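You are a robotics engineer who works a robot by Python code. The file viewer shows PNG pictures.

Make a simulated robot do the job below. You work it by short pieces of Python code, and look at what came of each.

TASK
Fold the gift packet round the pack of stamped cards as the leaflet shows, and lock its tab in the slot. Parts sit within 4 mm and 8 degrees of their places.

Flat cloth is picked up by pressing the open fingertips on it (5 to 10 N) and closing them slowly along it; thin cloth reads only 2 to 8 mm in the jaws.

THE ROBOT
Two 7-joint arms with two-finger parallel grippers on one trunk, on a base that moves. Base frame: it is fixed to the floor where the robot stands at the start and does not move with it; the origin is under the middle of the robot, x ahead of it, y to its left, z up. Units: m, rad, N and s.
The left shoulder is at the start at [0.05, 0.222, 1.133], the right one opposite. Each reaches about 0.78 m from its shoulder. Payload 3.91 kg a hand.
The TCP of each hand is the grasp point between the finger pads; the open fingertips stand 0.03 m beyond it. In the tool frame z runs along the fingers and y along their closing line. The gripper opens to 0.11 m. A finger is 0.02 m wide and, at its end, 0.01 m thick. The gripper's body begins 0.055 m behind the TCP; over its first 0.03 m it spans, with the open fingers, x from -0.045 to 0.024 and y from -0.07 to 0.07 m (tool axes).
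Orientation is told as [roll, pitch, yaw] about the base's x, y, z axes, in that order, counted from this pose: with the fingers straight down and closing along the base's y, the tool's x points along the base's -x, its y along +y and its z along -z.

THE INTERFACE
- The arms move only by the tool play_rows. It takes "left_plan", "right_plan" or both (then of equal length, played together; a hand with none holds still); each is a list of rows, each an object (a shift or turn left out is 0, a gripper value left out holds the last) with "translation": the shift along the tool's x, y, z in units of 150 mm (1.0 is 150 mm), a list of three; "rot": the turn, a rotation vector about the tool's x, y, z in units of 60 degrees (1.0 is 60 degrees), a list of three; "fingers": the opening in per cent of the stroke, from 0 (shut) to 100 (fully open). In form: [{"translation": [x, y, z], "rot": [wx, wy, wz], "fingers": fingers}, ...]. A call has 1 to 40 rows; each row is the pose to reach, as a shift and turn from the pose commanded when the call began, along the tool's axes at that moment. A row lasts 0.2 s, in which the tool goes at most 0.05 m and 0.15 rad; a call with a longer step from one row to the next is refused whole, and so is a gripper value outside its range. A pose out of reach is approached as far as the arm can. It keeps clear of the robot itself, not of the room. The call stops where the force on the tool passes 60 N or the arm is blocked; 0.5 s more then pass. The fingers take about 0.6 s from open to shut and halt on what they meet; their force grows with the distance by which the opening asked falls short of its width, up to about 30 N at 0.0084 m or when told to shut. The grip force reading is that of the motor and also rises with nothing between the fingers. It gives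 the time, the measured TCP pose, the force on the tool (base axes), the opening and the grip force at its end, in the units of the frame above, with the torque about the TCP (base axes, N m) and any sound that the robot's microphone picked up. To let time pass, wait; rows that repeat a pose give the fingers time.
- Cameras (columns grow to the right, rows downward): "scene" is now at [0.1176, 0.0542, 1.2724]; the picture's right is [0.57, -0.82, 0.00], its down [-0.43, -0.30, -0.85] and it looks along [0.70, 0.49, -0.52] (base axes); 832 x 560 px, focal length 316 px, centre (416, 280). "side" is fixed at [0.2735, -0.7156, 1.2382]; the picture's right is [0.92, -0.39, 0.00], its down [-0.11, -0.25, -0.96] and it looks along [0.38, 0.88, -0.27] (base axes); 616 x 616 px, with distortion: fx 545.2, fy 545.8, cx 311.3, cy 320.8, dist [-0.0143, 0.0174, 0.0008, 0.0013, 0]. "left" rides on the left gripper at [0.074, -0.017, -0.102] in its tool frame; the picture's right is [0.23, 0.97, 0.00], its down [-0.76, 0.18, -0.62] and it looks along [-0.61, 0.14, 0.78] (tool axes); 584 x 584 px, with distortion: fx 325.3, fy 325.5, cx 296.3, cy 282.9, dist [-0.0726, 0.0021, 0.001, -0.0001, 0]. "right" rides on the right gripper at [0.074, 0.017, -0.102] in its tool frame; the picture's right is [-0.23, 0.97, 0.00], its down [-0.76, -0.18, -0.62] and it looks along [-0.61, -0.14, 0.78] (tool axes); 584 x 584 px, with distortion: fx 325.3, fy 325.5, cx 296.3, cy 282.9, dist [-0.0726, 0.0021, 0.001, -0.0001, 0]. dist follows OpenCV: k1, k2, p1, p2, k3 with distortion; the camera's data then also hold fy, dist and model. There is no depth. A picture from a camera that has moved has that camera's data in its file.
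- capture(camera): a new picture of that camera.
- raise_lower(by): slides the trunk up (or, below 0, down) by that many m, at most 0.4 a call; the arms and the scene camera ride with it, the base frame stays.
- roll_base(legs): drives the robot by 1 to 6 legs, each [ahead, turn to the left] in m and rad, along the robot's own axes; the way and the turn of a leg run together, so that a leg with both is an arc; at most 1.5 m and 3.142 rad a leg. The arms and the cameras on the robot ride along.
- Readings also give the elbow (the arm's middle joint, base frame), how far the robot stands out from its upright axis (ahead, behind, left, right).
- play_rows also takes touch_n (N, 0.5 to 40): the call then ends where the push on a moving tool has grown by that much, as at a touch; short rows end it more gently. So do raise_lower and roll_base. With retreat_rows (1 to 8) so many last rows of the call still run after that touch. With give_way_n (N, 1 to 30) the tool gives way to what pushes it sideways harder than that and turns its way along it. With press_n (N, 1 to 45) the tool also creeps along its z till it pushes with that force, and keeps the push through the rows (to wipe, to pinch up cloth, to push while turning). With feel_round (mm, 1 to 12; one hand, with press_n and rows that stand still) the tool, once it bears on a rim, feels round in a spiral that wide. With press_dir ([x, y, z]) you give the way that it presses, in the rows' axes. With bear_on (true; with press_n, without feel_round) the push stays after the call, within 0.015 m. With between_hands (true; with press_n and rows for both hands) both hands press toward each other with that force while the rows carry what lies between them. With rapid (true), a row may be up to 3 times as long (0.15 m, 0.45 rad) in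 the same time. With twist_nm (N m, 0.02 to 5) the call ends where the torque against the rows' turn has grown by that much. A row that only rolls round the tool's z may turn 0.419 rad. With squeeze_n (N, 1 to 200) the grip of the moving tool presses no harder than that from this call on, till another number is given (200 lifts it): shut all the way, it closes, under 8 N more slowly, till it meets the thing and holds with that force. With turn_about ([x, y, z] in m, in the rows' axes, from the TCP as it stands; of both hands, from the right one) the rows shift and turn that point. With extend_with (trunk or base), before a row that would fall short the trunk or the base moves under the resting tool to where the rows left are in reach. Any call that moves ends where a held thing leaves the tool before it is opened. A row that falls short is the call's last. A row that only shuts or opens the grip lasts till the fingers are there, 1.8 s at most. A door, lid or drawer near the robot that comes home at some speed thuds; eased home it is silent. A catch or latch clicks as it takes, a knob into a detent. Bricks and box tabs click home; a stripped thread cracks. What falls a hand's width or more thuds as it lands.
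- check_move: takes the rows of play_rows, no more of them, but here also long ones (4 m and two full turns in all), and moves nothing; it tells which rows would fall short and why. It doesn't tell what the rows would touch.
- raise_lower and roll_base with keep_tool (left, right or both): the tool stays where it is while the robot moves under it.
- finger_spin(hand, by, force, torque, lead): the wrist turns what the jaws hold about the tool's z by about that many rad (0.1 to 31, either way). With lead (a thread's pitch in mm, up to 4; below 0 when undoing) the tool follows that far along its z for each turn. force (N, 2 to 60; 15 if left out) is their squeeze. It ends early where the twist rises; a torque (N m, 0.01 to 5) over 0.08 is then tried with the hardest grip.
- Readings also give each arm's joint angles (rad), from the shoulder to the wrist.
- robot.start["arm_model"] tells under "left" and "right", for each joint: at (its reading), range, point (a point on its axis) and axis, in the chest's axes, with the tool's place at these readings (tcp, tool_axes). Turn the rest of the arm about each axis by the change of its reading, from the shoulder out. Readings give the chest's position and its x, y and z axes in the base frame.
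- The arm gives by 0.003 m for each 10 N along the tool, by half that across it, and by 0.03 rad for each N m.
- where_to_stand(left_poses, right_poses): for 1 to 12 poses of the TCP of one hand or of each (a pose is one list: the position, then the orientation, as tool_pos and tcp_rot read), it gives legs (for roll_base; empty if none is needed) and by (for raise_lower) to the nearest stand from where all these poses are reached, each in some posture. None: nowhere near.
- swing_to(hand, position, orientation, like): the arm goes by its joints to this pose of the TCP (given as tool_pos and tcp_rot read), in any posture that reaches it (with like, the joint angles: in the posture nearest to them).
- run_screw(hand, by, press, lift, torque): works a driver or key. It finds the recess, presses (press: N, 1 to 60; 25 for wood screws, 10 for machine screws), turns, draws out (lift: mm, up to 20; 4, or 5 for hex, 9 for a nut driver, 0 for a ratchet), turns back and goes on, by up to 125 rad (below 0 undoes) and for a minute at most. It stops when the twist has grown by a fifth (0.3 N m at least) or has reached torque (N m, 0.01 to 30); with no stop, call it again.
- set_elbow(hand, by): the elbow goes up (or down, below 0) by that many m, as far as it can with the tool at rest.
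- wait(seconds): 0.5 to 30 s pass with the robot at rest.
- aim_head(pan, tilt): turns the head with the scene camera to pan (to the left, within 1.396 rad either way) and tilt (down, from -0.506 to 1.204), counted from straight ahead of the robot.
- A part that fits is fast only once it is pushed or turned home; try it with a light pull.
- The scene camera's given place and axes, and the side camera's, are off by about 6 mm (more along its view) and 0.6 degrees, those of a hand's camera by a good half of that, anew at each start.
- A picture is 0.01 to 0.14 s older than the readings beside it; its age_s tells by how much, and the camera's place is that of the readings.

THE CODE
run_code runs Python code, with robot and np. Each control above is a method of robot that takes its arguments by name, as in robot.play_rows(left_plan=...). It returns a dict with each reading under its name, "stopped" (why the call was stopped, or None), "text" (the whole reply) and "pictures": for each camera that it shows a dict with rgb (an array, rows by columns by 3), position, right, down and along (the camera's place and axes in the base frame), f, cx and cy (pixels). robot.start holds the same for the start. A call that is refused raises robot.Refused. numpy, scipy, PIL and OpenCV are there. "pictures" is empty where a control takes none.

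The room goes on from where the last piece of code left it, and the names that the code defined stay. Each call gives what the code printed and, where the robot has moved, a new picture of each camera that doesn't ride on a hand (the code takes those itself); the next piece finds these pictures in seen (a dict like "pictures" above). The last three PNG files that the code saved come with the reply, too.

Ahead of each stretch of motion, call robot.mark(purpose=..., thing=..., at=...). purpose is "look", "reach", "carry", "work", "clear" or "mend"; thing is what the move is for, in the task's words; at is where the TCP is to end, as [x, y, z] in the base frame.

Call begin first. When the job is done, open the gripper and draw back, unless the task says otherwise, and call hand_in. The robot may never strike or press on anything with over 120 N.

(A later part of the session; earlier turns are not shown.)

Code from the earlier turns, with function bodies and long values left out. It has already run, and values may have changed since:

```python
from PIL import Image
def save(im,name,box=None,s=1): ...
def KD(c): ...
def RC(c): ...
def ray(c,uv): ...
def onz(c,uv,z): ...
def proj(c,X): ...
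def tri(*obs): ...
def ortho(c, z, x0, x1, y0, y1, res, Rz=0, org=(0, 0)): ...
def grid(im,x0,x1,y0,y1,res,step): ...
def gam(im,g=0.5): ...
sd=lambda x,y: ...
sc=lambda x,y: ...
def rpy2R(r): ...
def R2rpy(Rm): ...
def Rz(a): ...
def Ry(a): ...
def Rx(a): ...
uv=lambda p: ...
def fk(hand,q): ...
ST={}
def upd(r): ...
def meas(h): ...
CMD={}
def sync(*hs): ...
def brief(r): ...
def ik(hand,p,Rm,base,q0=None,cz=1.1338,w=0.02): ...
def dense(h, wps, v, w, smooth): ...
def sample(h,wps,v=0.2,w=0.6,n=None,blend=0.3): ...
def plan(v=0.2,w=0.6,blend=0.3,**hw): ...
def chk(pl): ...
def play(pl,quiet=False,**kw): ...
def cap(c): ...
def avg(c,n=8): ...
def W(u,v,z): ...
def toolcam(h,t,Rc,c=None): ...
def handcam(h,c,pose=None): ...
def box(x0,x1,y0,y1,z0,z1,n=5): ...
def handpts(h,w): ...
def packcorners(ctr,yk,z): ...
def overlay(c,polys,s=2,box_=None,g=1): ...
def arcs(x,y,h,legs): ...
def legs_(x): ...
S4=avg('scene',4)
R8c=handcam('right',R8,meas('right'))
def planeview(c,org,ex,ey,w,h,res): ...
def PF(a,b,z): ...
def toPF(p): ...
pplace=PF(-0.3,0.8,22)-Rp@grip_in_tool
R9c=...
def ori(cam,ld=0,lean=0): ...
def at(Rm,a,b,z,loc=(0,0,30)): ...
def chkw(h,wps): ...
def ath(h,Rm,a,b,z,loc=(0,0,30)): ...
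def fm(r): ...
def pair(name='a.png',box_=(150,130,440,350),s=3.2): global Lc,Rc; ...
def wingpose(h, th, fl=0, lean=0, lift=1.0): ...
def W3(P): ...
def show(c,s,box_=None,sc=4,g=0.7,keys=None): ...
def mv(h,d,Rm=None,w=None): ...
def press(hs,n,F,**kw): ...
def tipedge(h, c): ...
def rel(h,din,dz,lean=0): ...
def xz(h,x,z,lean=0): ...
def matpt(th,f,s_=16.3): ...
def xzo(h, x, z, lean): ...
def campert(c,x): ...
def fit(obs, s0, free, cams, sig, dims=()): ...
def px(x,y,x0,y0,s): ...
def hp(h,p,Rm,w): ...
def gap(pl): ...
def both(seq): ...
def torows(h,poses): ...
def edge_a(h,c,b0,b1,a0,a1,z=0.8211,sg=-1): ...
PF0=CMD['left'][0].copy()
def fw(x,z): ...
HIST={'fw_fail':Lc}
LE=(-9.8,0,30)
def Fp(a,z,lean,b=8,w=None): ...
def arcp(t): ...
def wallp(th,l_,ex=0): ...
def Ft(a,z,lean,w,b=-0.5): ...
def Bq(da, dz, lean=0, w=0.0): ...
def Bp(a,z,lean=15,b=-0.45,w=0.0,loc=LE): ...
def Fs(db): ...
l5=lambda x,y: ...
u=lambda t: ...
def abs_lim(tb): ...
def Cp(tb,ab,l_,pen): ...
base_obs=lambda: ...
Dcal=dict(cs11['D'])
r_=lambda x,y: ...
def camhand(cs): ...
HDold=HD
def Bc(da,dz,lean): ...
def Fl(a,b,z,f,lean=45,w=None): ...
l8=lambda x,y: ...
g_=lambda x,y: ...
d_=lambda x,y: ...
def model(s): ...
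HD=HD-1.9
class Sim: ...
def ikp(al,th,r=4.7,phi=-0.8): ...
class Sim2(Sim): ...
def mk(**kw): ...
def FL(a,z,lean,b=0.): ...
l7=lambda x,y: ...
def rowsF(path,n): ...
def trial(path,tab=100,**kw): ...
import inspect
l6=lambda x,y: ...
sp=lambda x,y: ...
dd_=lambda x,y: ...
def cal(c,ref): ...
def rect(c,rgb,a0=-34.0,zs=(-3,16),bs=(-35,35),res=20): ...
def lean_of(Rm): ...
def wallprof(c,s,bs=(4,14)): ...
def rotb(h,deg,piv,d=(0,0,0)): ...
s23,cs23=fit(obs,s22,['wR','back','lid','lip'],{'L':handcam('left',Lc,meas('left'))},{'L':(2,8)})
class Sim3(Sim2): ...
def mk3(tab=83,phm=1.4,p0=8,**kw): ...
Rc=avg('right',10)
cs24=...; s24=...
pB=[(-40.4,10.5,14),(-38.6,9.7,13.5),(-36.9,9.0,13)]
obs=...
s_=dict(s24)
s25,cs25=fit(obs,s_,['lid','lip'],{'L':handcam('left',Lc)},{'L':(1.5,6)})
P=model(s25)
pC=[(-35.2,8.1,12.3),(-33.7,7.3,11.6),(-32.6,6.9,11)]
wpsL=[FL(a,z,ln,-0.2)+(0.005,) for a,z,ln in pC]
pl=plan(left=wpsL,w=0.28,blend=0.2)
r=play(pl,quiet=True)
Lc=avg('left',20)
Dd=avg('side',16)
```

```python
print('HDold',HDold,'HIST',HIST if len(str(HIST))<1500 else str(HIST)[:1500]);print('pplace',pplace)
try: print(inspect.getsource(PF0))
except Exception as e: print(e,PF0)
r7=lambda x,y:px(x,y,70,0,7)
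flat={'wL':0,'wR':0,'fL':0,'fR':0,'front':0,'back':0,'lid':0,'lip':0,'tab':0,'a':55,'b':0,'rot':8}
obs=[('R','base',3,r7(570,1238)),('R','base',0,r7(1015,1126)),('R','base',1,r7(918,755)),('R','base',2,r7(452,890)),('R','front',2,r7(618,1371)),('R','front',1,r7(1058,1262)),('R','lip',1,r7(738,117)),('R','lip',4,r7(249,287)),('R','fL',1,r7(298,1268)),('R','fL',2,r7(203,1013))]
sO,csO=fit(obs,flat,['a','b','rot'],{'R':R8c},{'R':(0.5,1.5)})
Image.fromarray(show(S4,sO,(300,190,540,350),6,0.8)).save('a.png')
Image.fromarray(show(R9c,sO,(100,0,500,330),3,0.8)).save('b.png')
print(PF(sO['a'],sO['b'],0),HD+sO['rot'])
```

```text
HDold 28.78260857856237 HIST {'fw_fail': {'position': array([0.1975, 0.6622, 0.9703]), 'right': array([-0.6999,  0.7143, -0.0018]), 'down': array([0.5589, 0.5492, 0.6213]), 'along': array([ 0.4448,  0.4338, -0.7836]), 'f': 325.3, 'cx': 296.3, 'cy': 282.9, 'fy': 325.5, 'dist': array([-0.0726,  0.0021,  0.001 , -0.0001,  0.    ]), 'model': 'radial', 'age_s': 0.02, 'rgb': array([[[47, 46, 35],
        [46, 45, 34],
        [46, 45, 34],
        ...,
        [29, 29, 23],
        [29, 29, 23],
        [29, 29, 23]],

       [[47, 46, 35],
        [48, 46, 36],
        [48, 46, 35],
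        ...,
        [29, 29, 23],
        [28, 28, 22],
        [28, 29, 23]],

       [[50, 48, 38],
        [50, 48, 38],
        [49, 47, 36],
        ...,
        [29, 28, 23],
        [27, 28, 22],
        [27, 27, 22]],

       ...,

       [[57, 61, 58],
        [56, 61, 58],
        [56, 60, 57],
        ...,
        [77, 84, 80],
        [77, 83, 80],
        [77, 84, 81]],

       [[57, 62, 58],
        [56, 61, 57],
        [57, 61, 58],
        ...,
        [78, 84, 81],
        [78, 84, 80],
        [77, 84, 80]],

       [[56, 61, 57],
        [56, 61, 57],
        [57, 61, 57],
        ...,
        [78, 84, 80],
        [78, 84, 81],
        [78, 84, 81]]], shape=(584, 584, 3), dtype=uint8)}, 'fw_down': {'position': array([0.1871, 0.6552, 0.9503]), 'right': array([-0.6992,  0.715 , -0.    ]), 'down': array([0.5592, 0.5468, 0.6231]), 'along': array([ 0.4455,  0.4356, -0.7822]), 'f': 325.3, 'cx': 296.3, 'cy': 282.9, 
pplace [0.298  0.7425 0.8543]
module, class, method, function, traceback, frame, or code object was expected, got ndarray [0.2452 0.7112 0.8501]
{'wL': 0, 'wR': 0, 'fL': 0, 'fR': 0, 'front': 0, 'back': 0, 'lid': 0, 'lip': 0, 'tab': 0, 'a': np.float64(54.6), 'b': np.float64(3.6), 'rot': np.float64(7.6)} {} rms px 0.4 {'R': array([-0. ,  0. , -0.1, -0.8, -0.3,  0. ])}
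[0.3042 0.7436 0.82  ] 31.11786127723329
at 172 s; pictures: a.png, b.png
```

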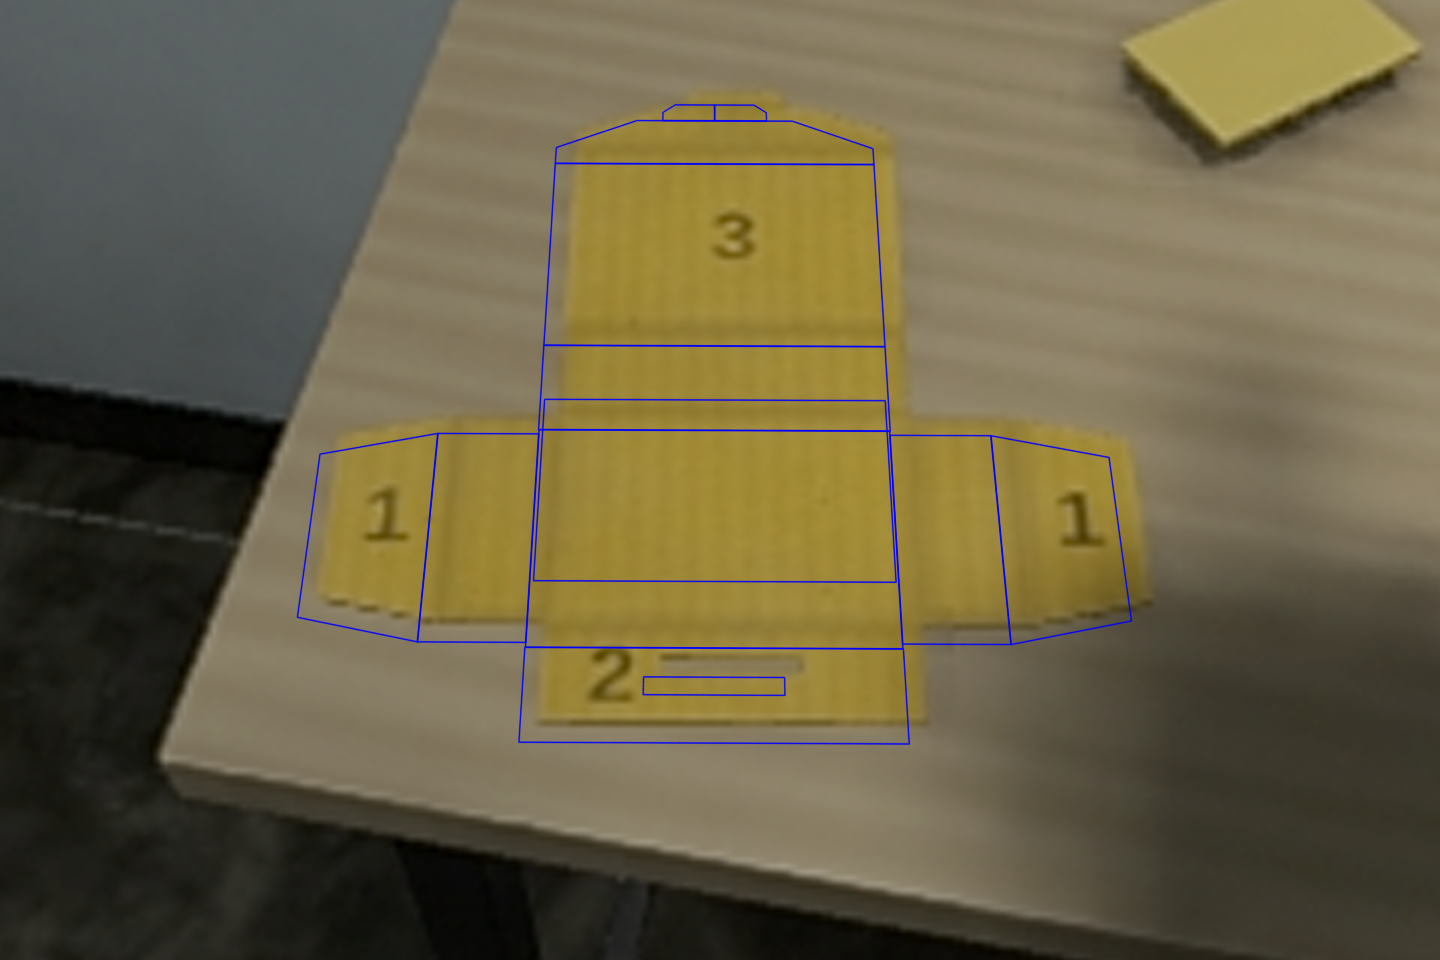

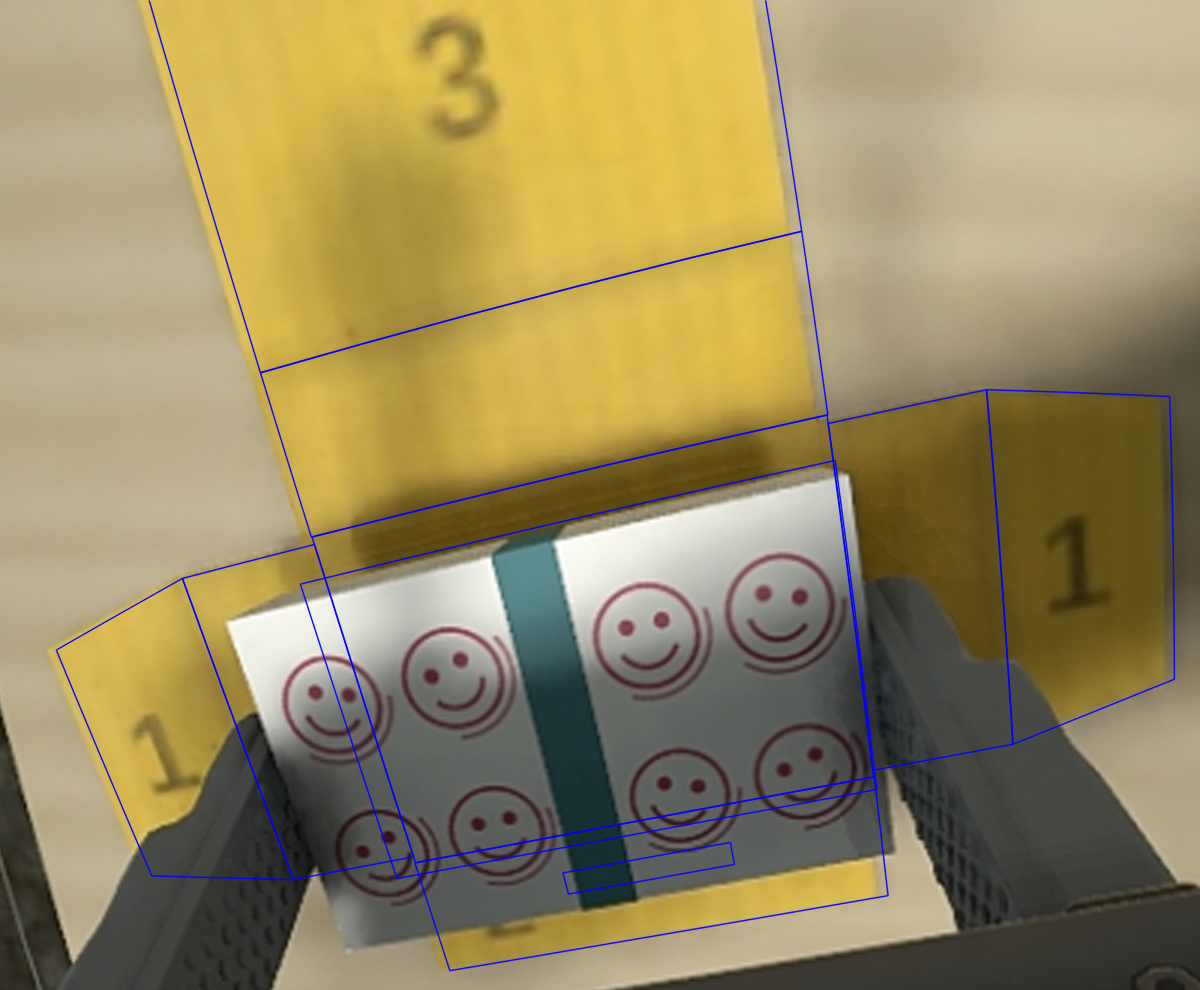

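```python
Dc=cal(Dd,Dcal)
bl=onz(Dc,(171,378),0.82);br=onz(Dc,(309,447),0.82);e=(br-bl)/np.linalg.norm(br-bl)
def onpl(uv,p0,n): 
    o,d=ray(Dc,uv);return o+d*((p0-o)@n)/(d@n)
tl_=onpl((222,245),bl,e);tr_=onpl((368,260),br,e)
for n,p in(('bl',bl),('br',br),('tl',tl_),('tr',tr_)): print(n,p.round(3),toPF(p).round(0))
bl2=onz(Dc,(426,414),0.82);print('2nd',bl2.round(3),onpl((478,257),bl2,e).round(3))
print('elbow',toPF(ST['right_elbow']).round(0),toPF(ST['left_elbow']).round(0))
```

```text
bl [0.422 0.377 0.82 ] [  16. -379.    0.]
br [ 0.571 -0.007  0.82 ] [   0. -791.    0.]
tl [0.556 0.43  1.082] [ 161. -385.  262.]
tr [0.695 0.041 1.098] [ 133. -796.  278.]
2nd [0.806 0.019 0.82 ] [0.938 0.07  1.083]
elbow [  11. -273.  321.] [-66. 249. 359.]
at 172 s; pictures: none, as the robot has not moved
```

```python
Rl8=ori(180,180,8)
wl=[FL(-36.6,7.6,11,-0.2)+(0.012,),(at(ori(180,180,10),-50,-1,9),ori(180,180,10),0.014,0.03),(at(Rl8,-51,-2.5,14.5),Rl8,0.110,0.03)]
Rr0=CMD['right'][1];pR=PF(45,-175,170)
wr=[mv('right',(0,0,0.3))+(0.001,),mv('right',(0,0,6))+(0.012,),mv('right',(3,-2,30))+(0.08,),(PF(45,-50,135),Rr0,0.05,0.2),(pR,Rr0,0.11,0.22)]
pl=plan(left=wl,right=wr);chk(pl);print(gap(pl))
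print([ (toPF(p+Rm@np.array(LE)/1000).round(0).tolist(),round(f*1000)) for p,Rm,f in pl['left']])
print([ toPF(p+Rm[:,2]*.03).round(0).tolist() for p,Rm,f in pl['right']])
q,e1,e2,pts=ik('right',pR,Rr0,(-0.0636,0.5223,0.549),cz=1.136);print(q.round(2),e1,toPF(pts).round(0)[[3,5]])
R0_=ori(180,180,0);Rf=Rz(7.6)@R0_
chkw('left',[(at(R0_,0.5,-1,14),R0_),(at(Rf,55,5,14),Rf),(at(Rf,45,15,130),Rf)])
```

```text
n 12 every row is in reach
[ 8.  9. 10. 12. 14. 19. 26. 41. 54. 70. 82. 87.]
[([-33.0, -0.0, 7.0], 14), ([-34.0, -0.0, 7.0], 14), ([-35.0, -0.0, 7.0], 14), ([-37.0, -0.0, 8.0], 14), ([-39.0, -1.0, 10.0], 17), ([-40.0, -1.0, 11.0], 27), ([-41.0, -1.0, 12.0], 43), ([-41.0, -2.0, 13.0], 61), ([-41.0, -2.0, 14.0], 79), ([-41.0, -2.0, 15.0], 95), ([-41.0, -2.0, 16.0], 106), ([-41.0, -2.0, 16.0], 110)]
[[35.0, 3.0, 25.0], [35.0, 3.0, 26.0], [35.0, 3.0, 27.0], [35.0, 3.0, 29.0], [36.0, 2.0, 36.0], [37.0, -1.0, 51.0], [40.0, -18.0, 73.0], [43.0, -47.0, 98.0], [44.0, -84.0, 114.0], [44.0, -125.0, 126.0], [44.0, -161.0, 136.0], [44.0, -175.0, 140.0]]
[ 1.84  0.84 -1.74  1.98 -1.38  1.53  1.17] 1.4315897654950301e-05 [[ -57. -444.  369.]
 [  49. -175.  360.]]
left left hand would fall short: row 1, 2, 3 (row 1: the arm would meet the other arm; short by 0.02 m and 0.07 rad; the last pose is in reach with the trunk moved by -0.2 m; with extend_with the robot looks for a place from which the rows are in reach)
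at 172 s; pictures: scene, side
```

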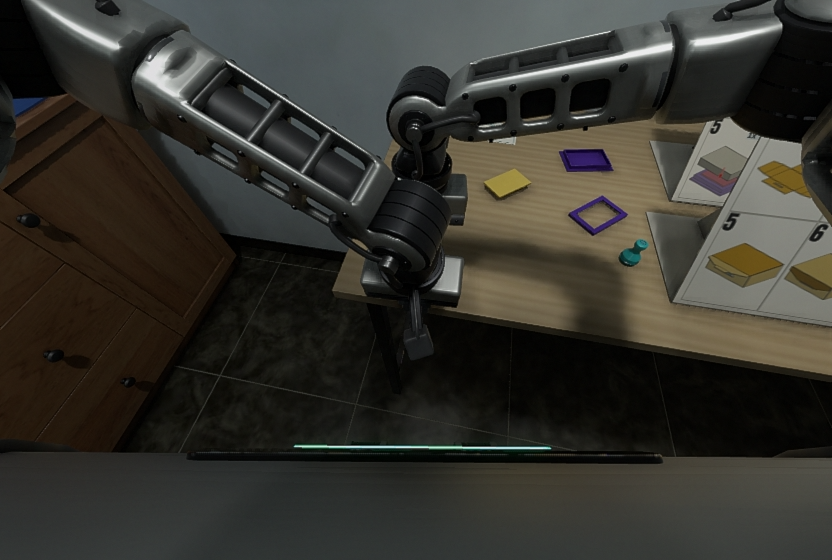

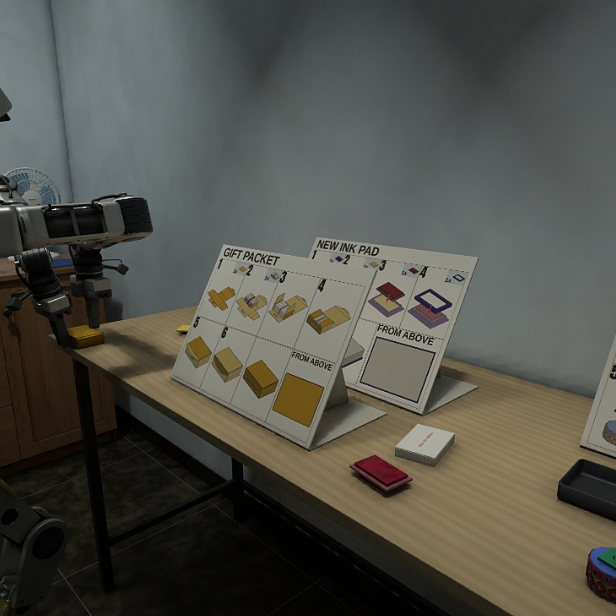

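```python
pl={h:sample(h,x,0.2,0.6,14,0.3) for h,x in(('left',wl),('right',wr))}
robot.mark(purpose='clear',thing='gift packet',at=[float(x) for x in pR])
r=play(pl,quiet=True);fm(r)
Lc=avg('left',20);Dd=avg('side',16);Rc=avg('right',8);Sc=avg('scene',10)
save(gam(Lc['rgb'],0.6),'a.png',(160,175,430,340),6)
save(gam(Dd['rgb'],0.7),'c.png',(35,305,125,360),12)
save(gam(Rc['rgb'],0.7),'b.png',None,2)
for h in('left',):
    print(h,'meas',np.round(lean_of(meas(h)[1]),2),'LE cmd',toPF(CMD[h][0]+CMD[h][1]@np.array(LE)/1000).round(1),'meas',toPF(meas(h)[0]+meas(h)[1]@np.array(LE)/1000).round(1))
```

```text
left tip [-51.4  -2.4  14.3] F [-0.16 -0.37  0.1 ] M [ 0.032 -0.003  0.   ] w 0.1099 g 0.1 q7 -1.363
right tip [  42.4 -173.4  137.5] F [ 1.15 -0.61 -0.3 ] M [ 0.004  0.009 -0.02 ] w 0.1099 g 0.1 q7 1.176
t 175.2 []
left meas [7.96 0.14] LE cmd [-41.3  -2.5  15.9] meas [-41.7  -2.5  15.6]
at 175 s; pictures: scene, side, a.png, c.png, b.png
```

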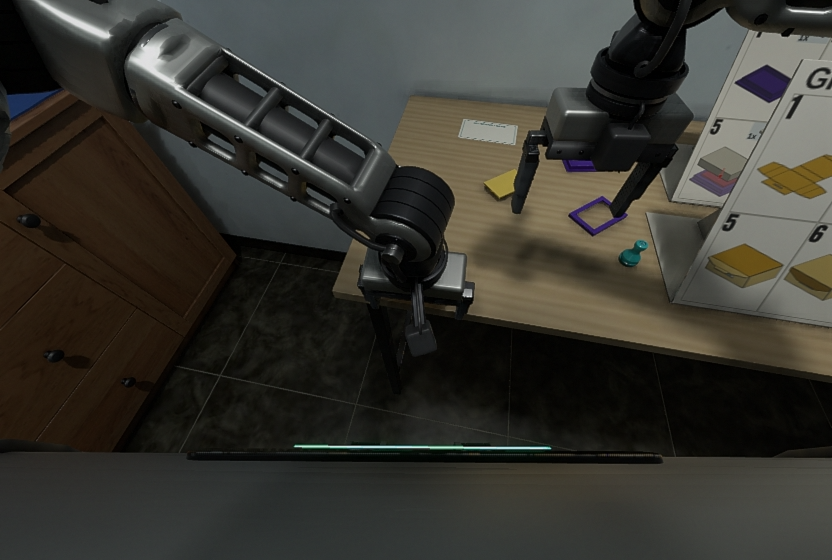

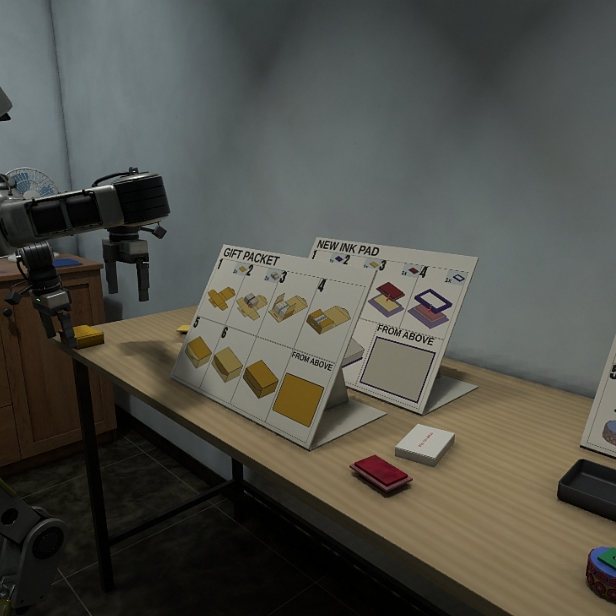

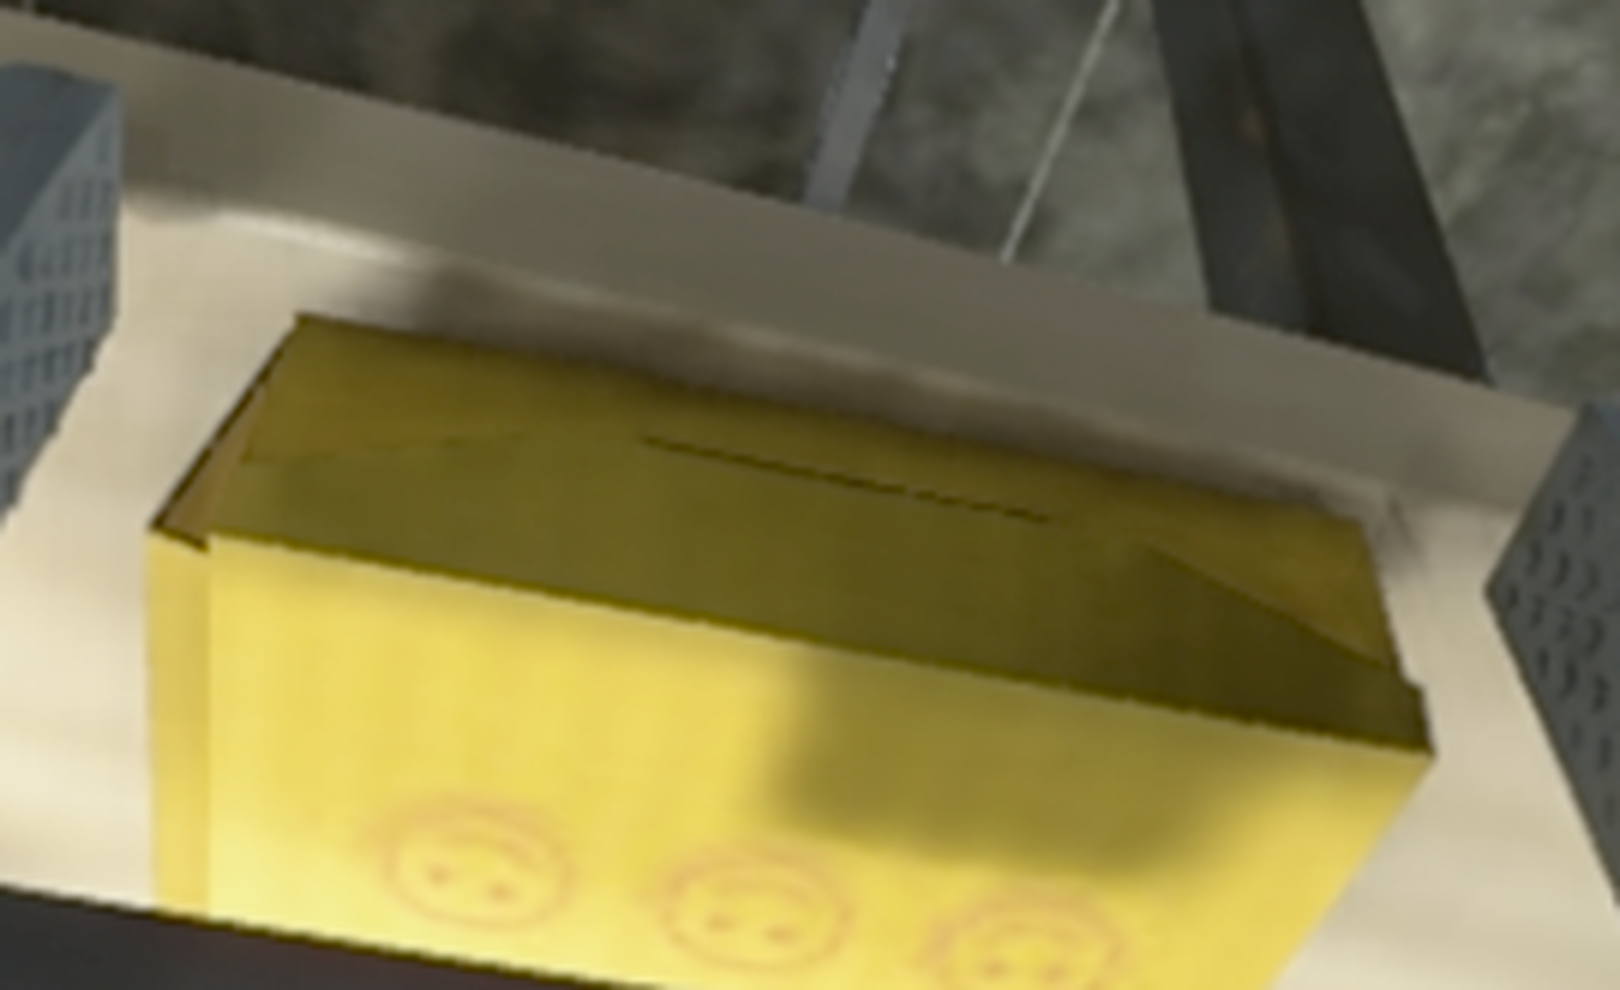

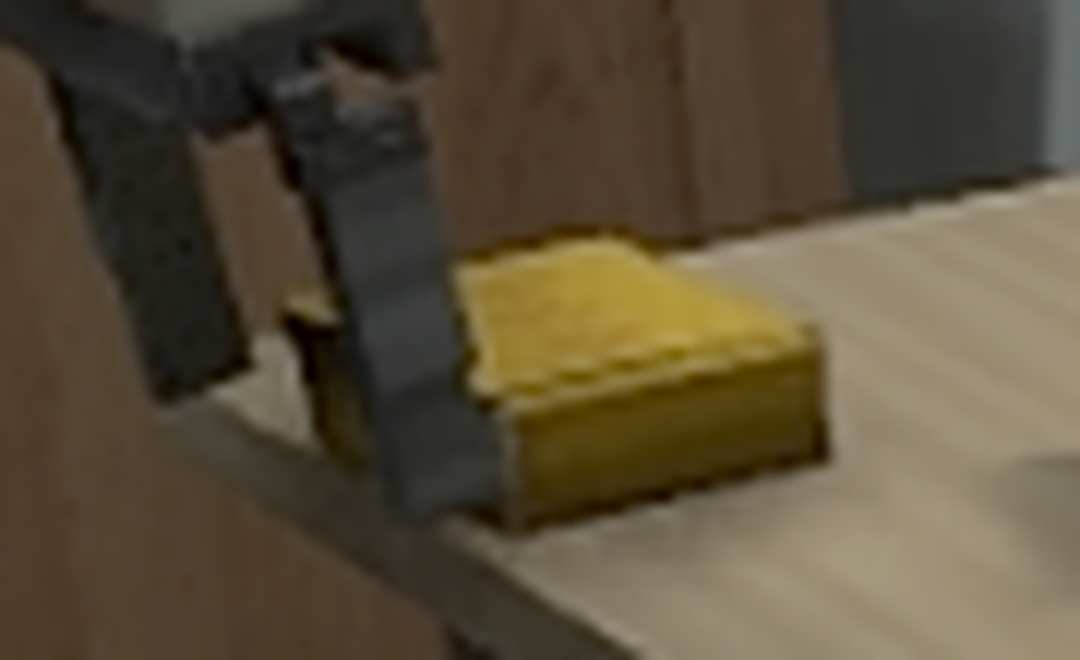

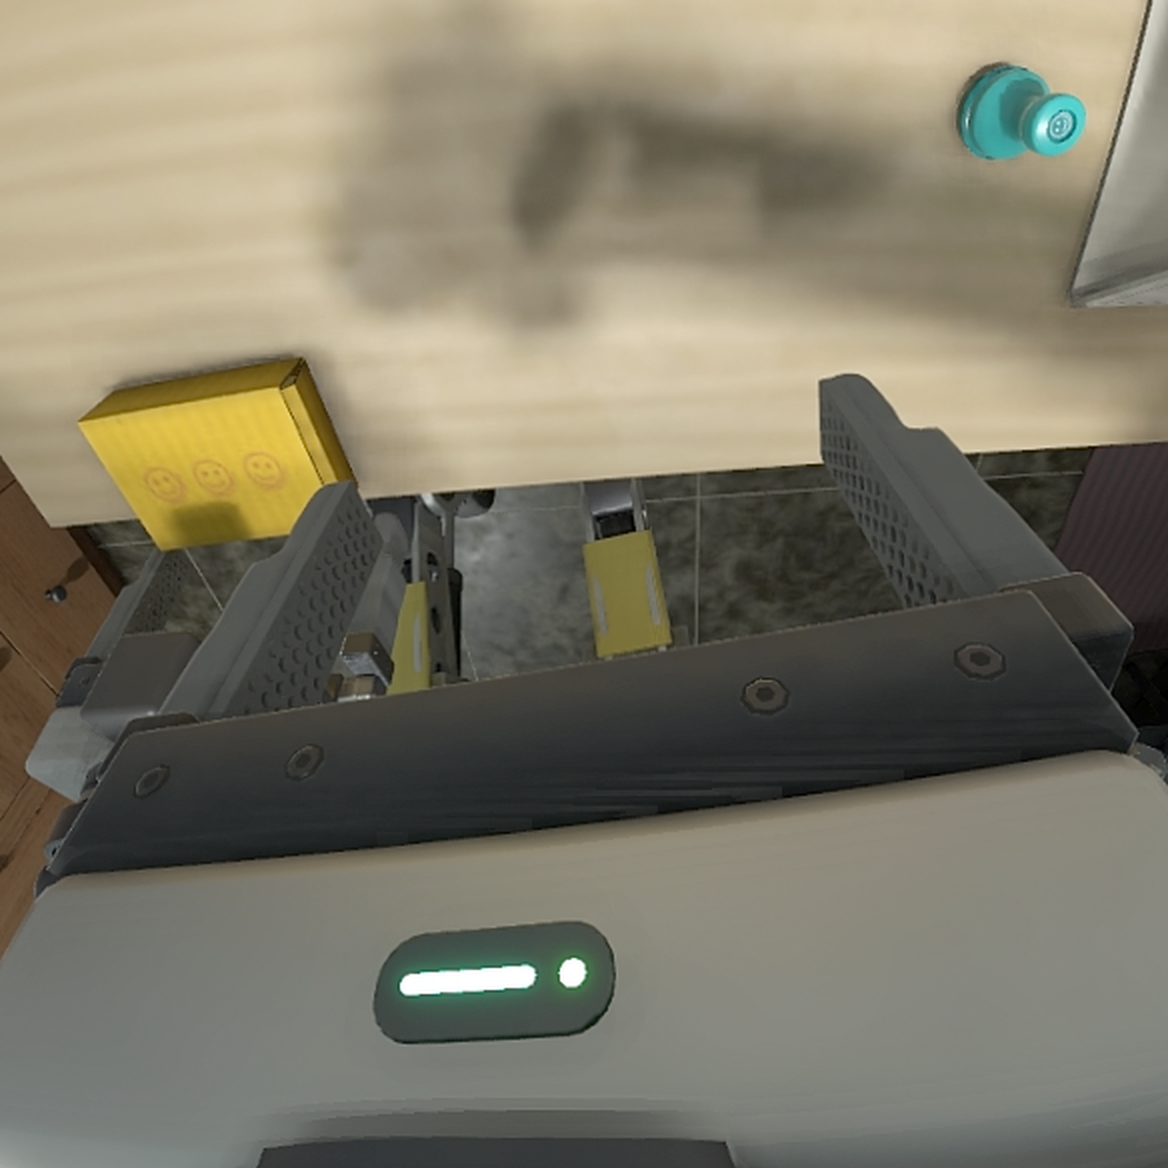

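```python
l6b=lambda x,y:px(x,y,160,175,6)
save(gam(Rc['rgb'],0.7),'b.png',(25,165,195,290),8)
r2=lambda x,y:px(x,y,0,0,2)
obs=[('L','front',0,l6b(301,313)),('L','front',3,l6b(1358,523)),('L','wR',1,l6b(149,526)),('L','lip',1,l6b(226,466)),('L','lip',0,l6b(209,533)),('L','lip',4,l6b(1420,692)),('L','lip',5,l6b(1433,756)),
('R','lid',3,r2(79,421)),('R','lid',0,r2(279,389)),('R','lid',2,r2(162,550)),('R','base',1,r2(303,358)),('R','base',2,r2(122,381)),('R','wR',2,r2(294,385))]
s_=dict(s25);s_.update(lip=88,lid=90,back=91)
s26,cs26=fit(obs,s_,['a','b','rot','wR','back','lid','lip'],{'L':handcam('left',Lc,meas('left')),'R':handcam('right',Rc,meas('right'))},{'L':(1,4),'R':(3,8)})
camhand(cs26);P=model(s26)
for k in('lid','lip','wR'): print(k,P[k][:3].round(1).tolist())
Image.fromarray(show(cs26['L'],s26,(160,175,430,340),6,0.5,keys=['front','slot','lip','lid','wR'])).save('a.png')
Image.fromarray(show(cs26['R'],s26,(25,165,195,290),8,0.7,keys=['back','lid','wR'])).save('c.png')
```

```text
{'wL': 95, 'wR': np.float64(78.3), 'fL': 85, 'fR': 98, 'front': 88, 'a': np.float64(-0.1), 'b': np.float64(0.7), 'rot': np.float64(-0.2), 'pa': np.float64(1.8), 'pb': np.float64(-3.2), 'prot': np.float64(0.2), 'pz': np.float64(22.4), 'back': np.float64(93.9), 'lid': np.float64(84.4), 'lip': np.float64(87.2), 'tab': 100} {} rms px 0.82 {'L': array([-0.3,  0.4,  0.4, -0.2, -0.6, -0.5]), 'R': array([ 2.8, -3.6, -2. , 25.1,  6.6,  8.8])}
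left cmd [-41.3  -2.5  15.9] meas [-41.7  -2.5  15.6] cam [-41.8  -2.1  16.1]
right cmd [  34.6 -175.9  140.2] meas [  32.6 -174.2  137.8] cam [  34.2 -176.1  135.7]
lid [[31.5, -46.8, 29.5], [-37.5, -46.6, 31.5], [-37.2, 48.3, 31.5]]
lip [[-37.5, -46.6, 31.5], [-38.0, -46.6, 25.0], [-38.8, -22.7, 13.7]]
wR [[-32.6, -46.5, 0.6], [-32.6, -52.0, 27.2], [32.0, -52.2, 27.2]]
at 175 s; pictures: b.png, a.png, c.png
```

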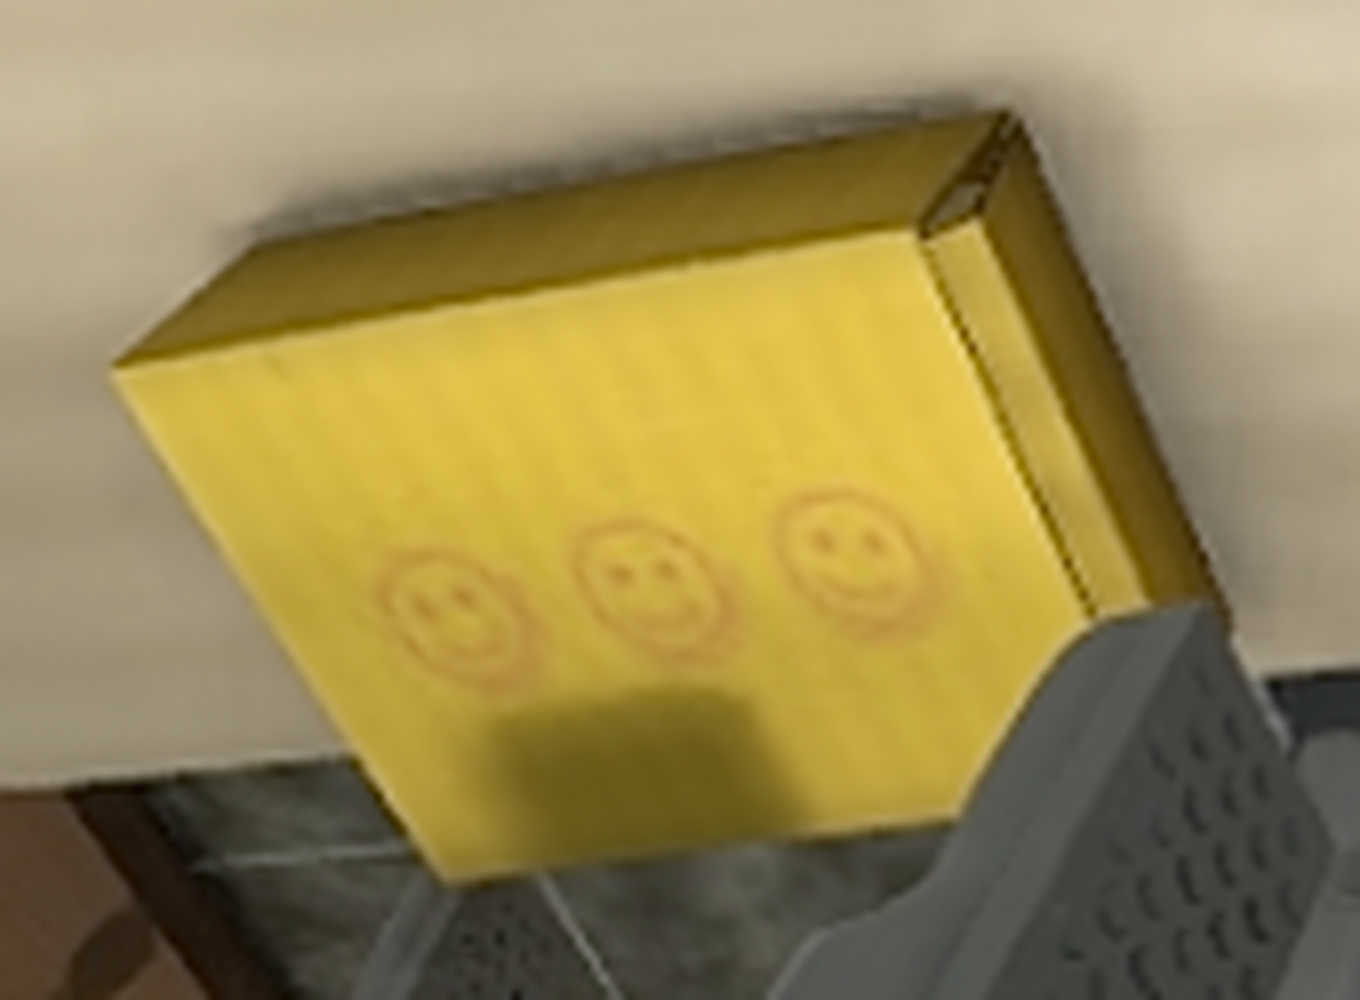

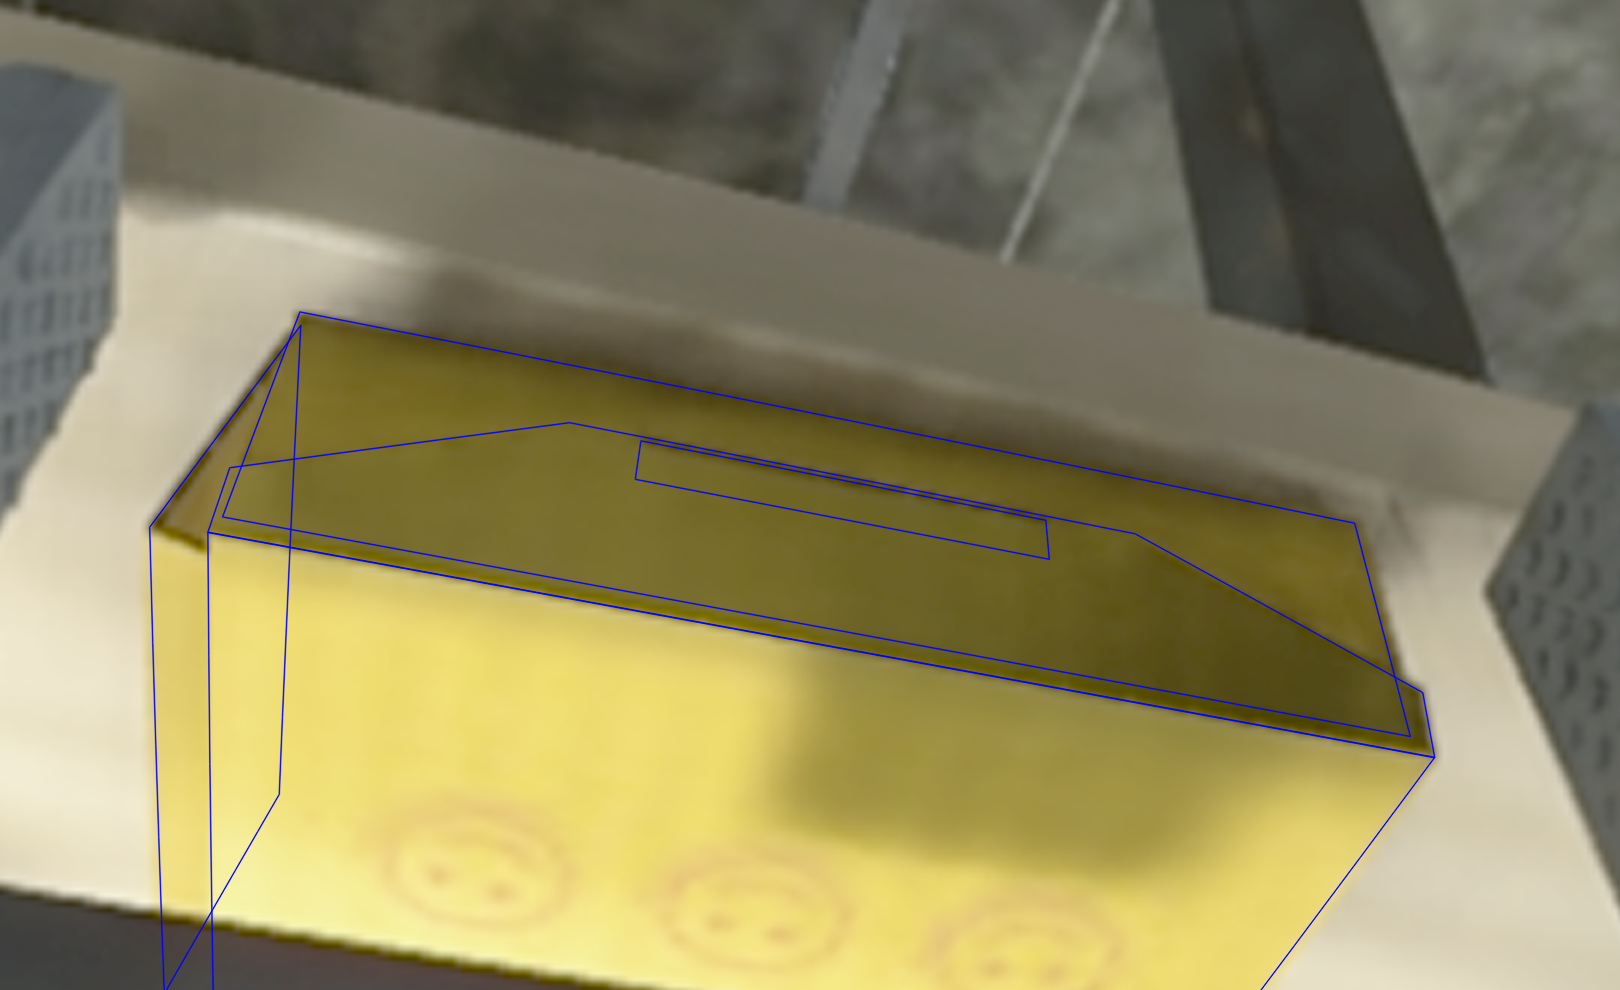

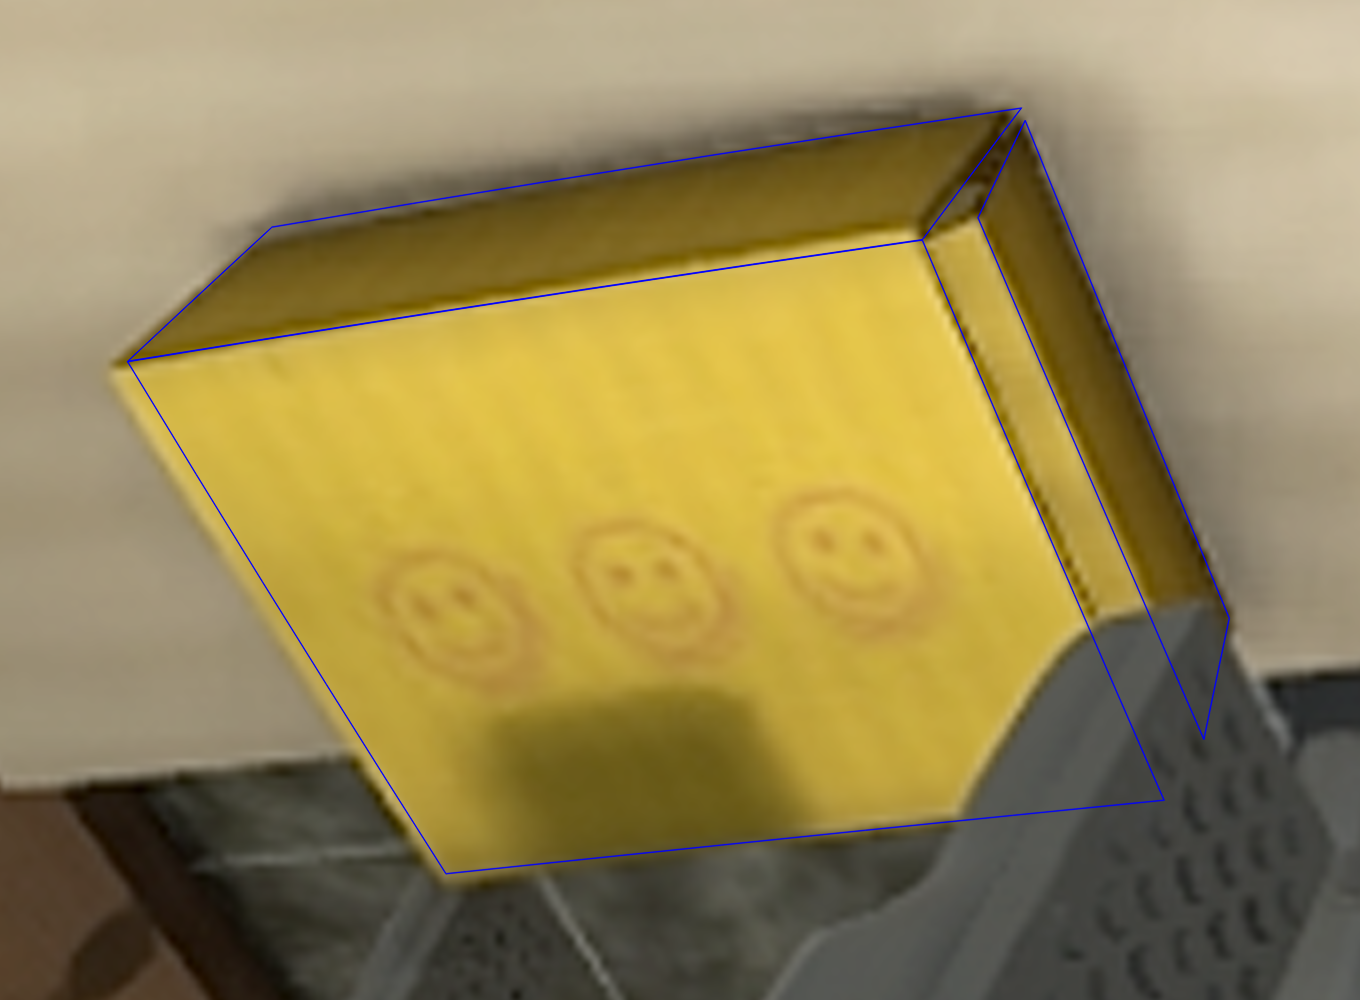

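```python
Rc=avg('right',30)
r8=lambda x,y:px(x,y,25,165,8)
obsR=[('R','lid',3,r8(112,371)),('R','lid',0,r8(920,233)),('R','lid',2,r8(447,886)),('R','base',1,r8(1010,109)),('R','base',2,r8(258,243)),('R','wR',2,r8(980,215))]
s26,cs26=fit(obs[:7]+obsR,s_,['a','b','rot','wR','back','lid','lip'],{'L':handcam('left',Lc,meas('left')),'R':handcam('right',Rc,meas('right'))},{'L':(1,4),'R':(8,30)})
camhand(cs26);P=model(s26)
for k in('lid','lip','wR'): print(k,P[k][:3].round(1).tolist())
im=np.clip(Rc['rgb'].astype(float)/130,0,1)**0.8*255
c_=dict(cs26['R']);c_['rgb']=im.astype('uint8')
save(c_['rgb'],'a.png',(130,170,170,210),24)
Image.fromarray(show(c_,s26,(130,170,170,210),24,1,keys=['back','lid','wR','pack'])).save('b.png')
print({k:v for k,v in Rc.items() if k not in('rgb',)})
```

```text
{'wL': 95, 'wR': np.float64(78.2), 'fL': 85, 'fR': 98, 'front': 88, 'a': np.float64(-0.4), 'b': np.float64(0.2), 'rot': np.float64(-0.0), 'pa': np.float64(1.8), 'pb': np.float64(-3.2), 'prot': np.float64(0.2), 'pz': np.float64(22.4), 'back': np.float64(92.6), 'lid': np.float64(86.2), 'lip': np.float64(85.8), 'tab': 100} {} rms px 0.24 {'L': array([ 0. , -0. ,  0.1, -1.8, -0.4, -0.1]), 'R': array([-0.2,  0.9,  0.7,  0.5, -1.1,  0.9])}
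left cmd [-41.3  -2.5  15.9] meas [-41.7  -2.5  15.6] cam [-41.8  -2.7  15.7]
right cmd [  34.6 -175.9  140.2] meas [  32.6 -174.2  137.8] cam [  32.9 -173.3  138.4]
lid [[31.9, -47.3, 29.6], [-37.1, -47.2, 30.9], [-37.0, 47.6, 30.9]]
lip [[-37.1, -47.2, 30.9], [-37.7, -47.2, 24.4], [-38.7, -23.3, 13.2]]
wR [[-32.8, -47.1, 0.6], [-32.8, -52.6, 27.2], [31.8, -52.7, 27.2]]
{'position': array([0.4392, 0.5944, 1.087 ]), 'right': array([ 0.2654, -0.9642, -0.004 ]), 'down': array([-0.7375, -0.2056,  0.6433]), 'along': array([-0.621 , -0.1678, -0.7656]), 'f': 325.3, 'cx': 296.3, 'cy': 282.9, 'fy': 325.5, 'dist': array([-0.0726,  0.0021,  0.001 , -0.0001,  0.    ]), 'model': 'radial', 'age_s': 0.026}
at 175 s; pictures: a.png, b.png
```

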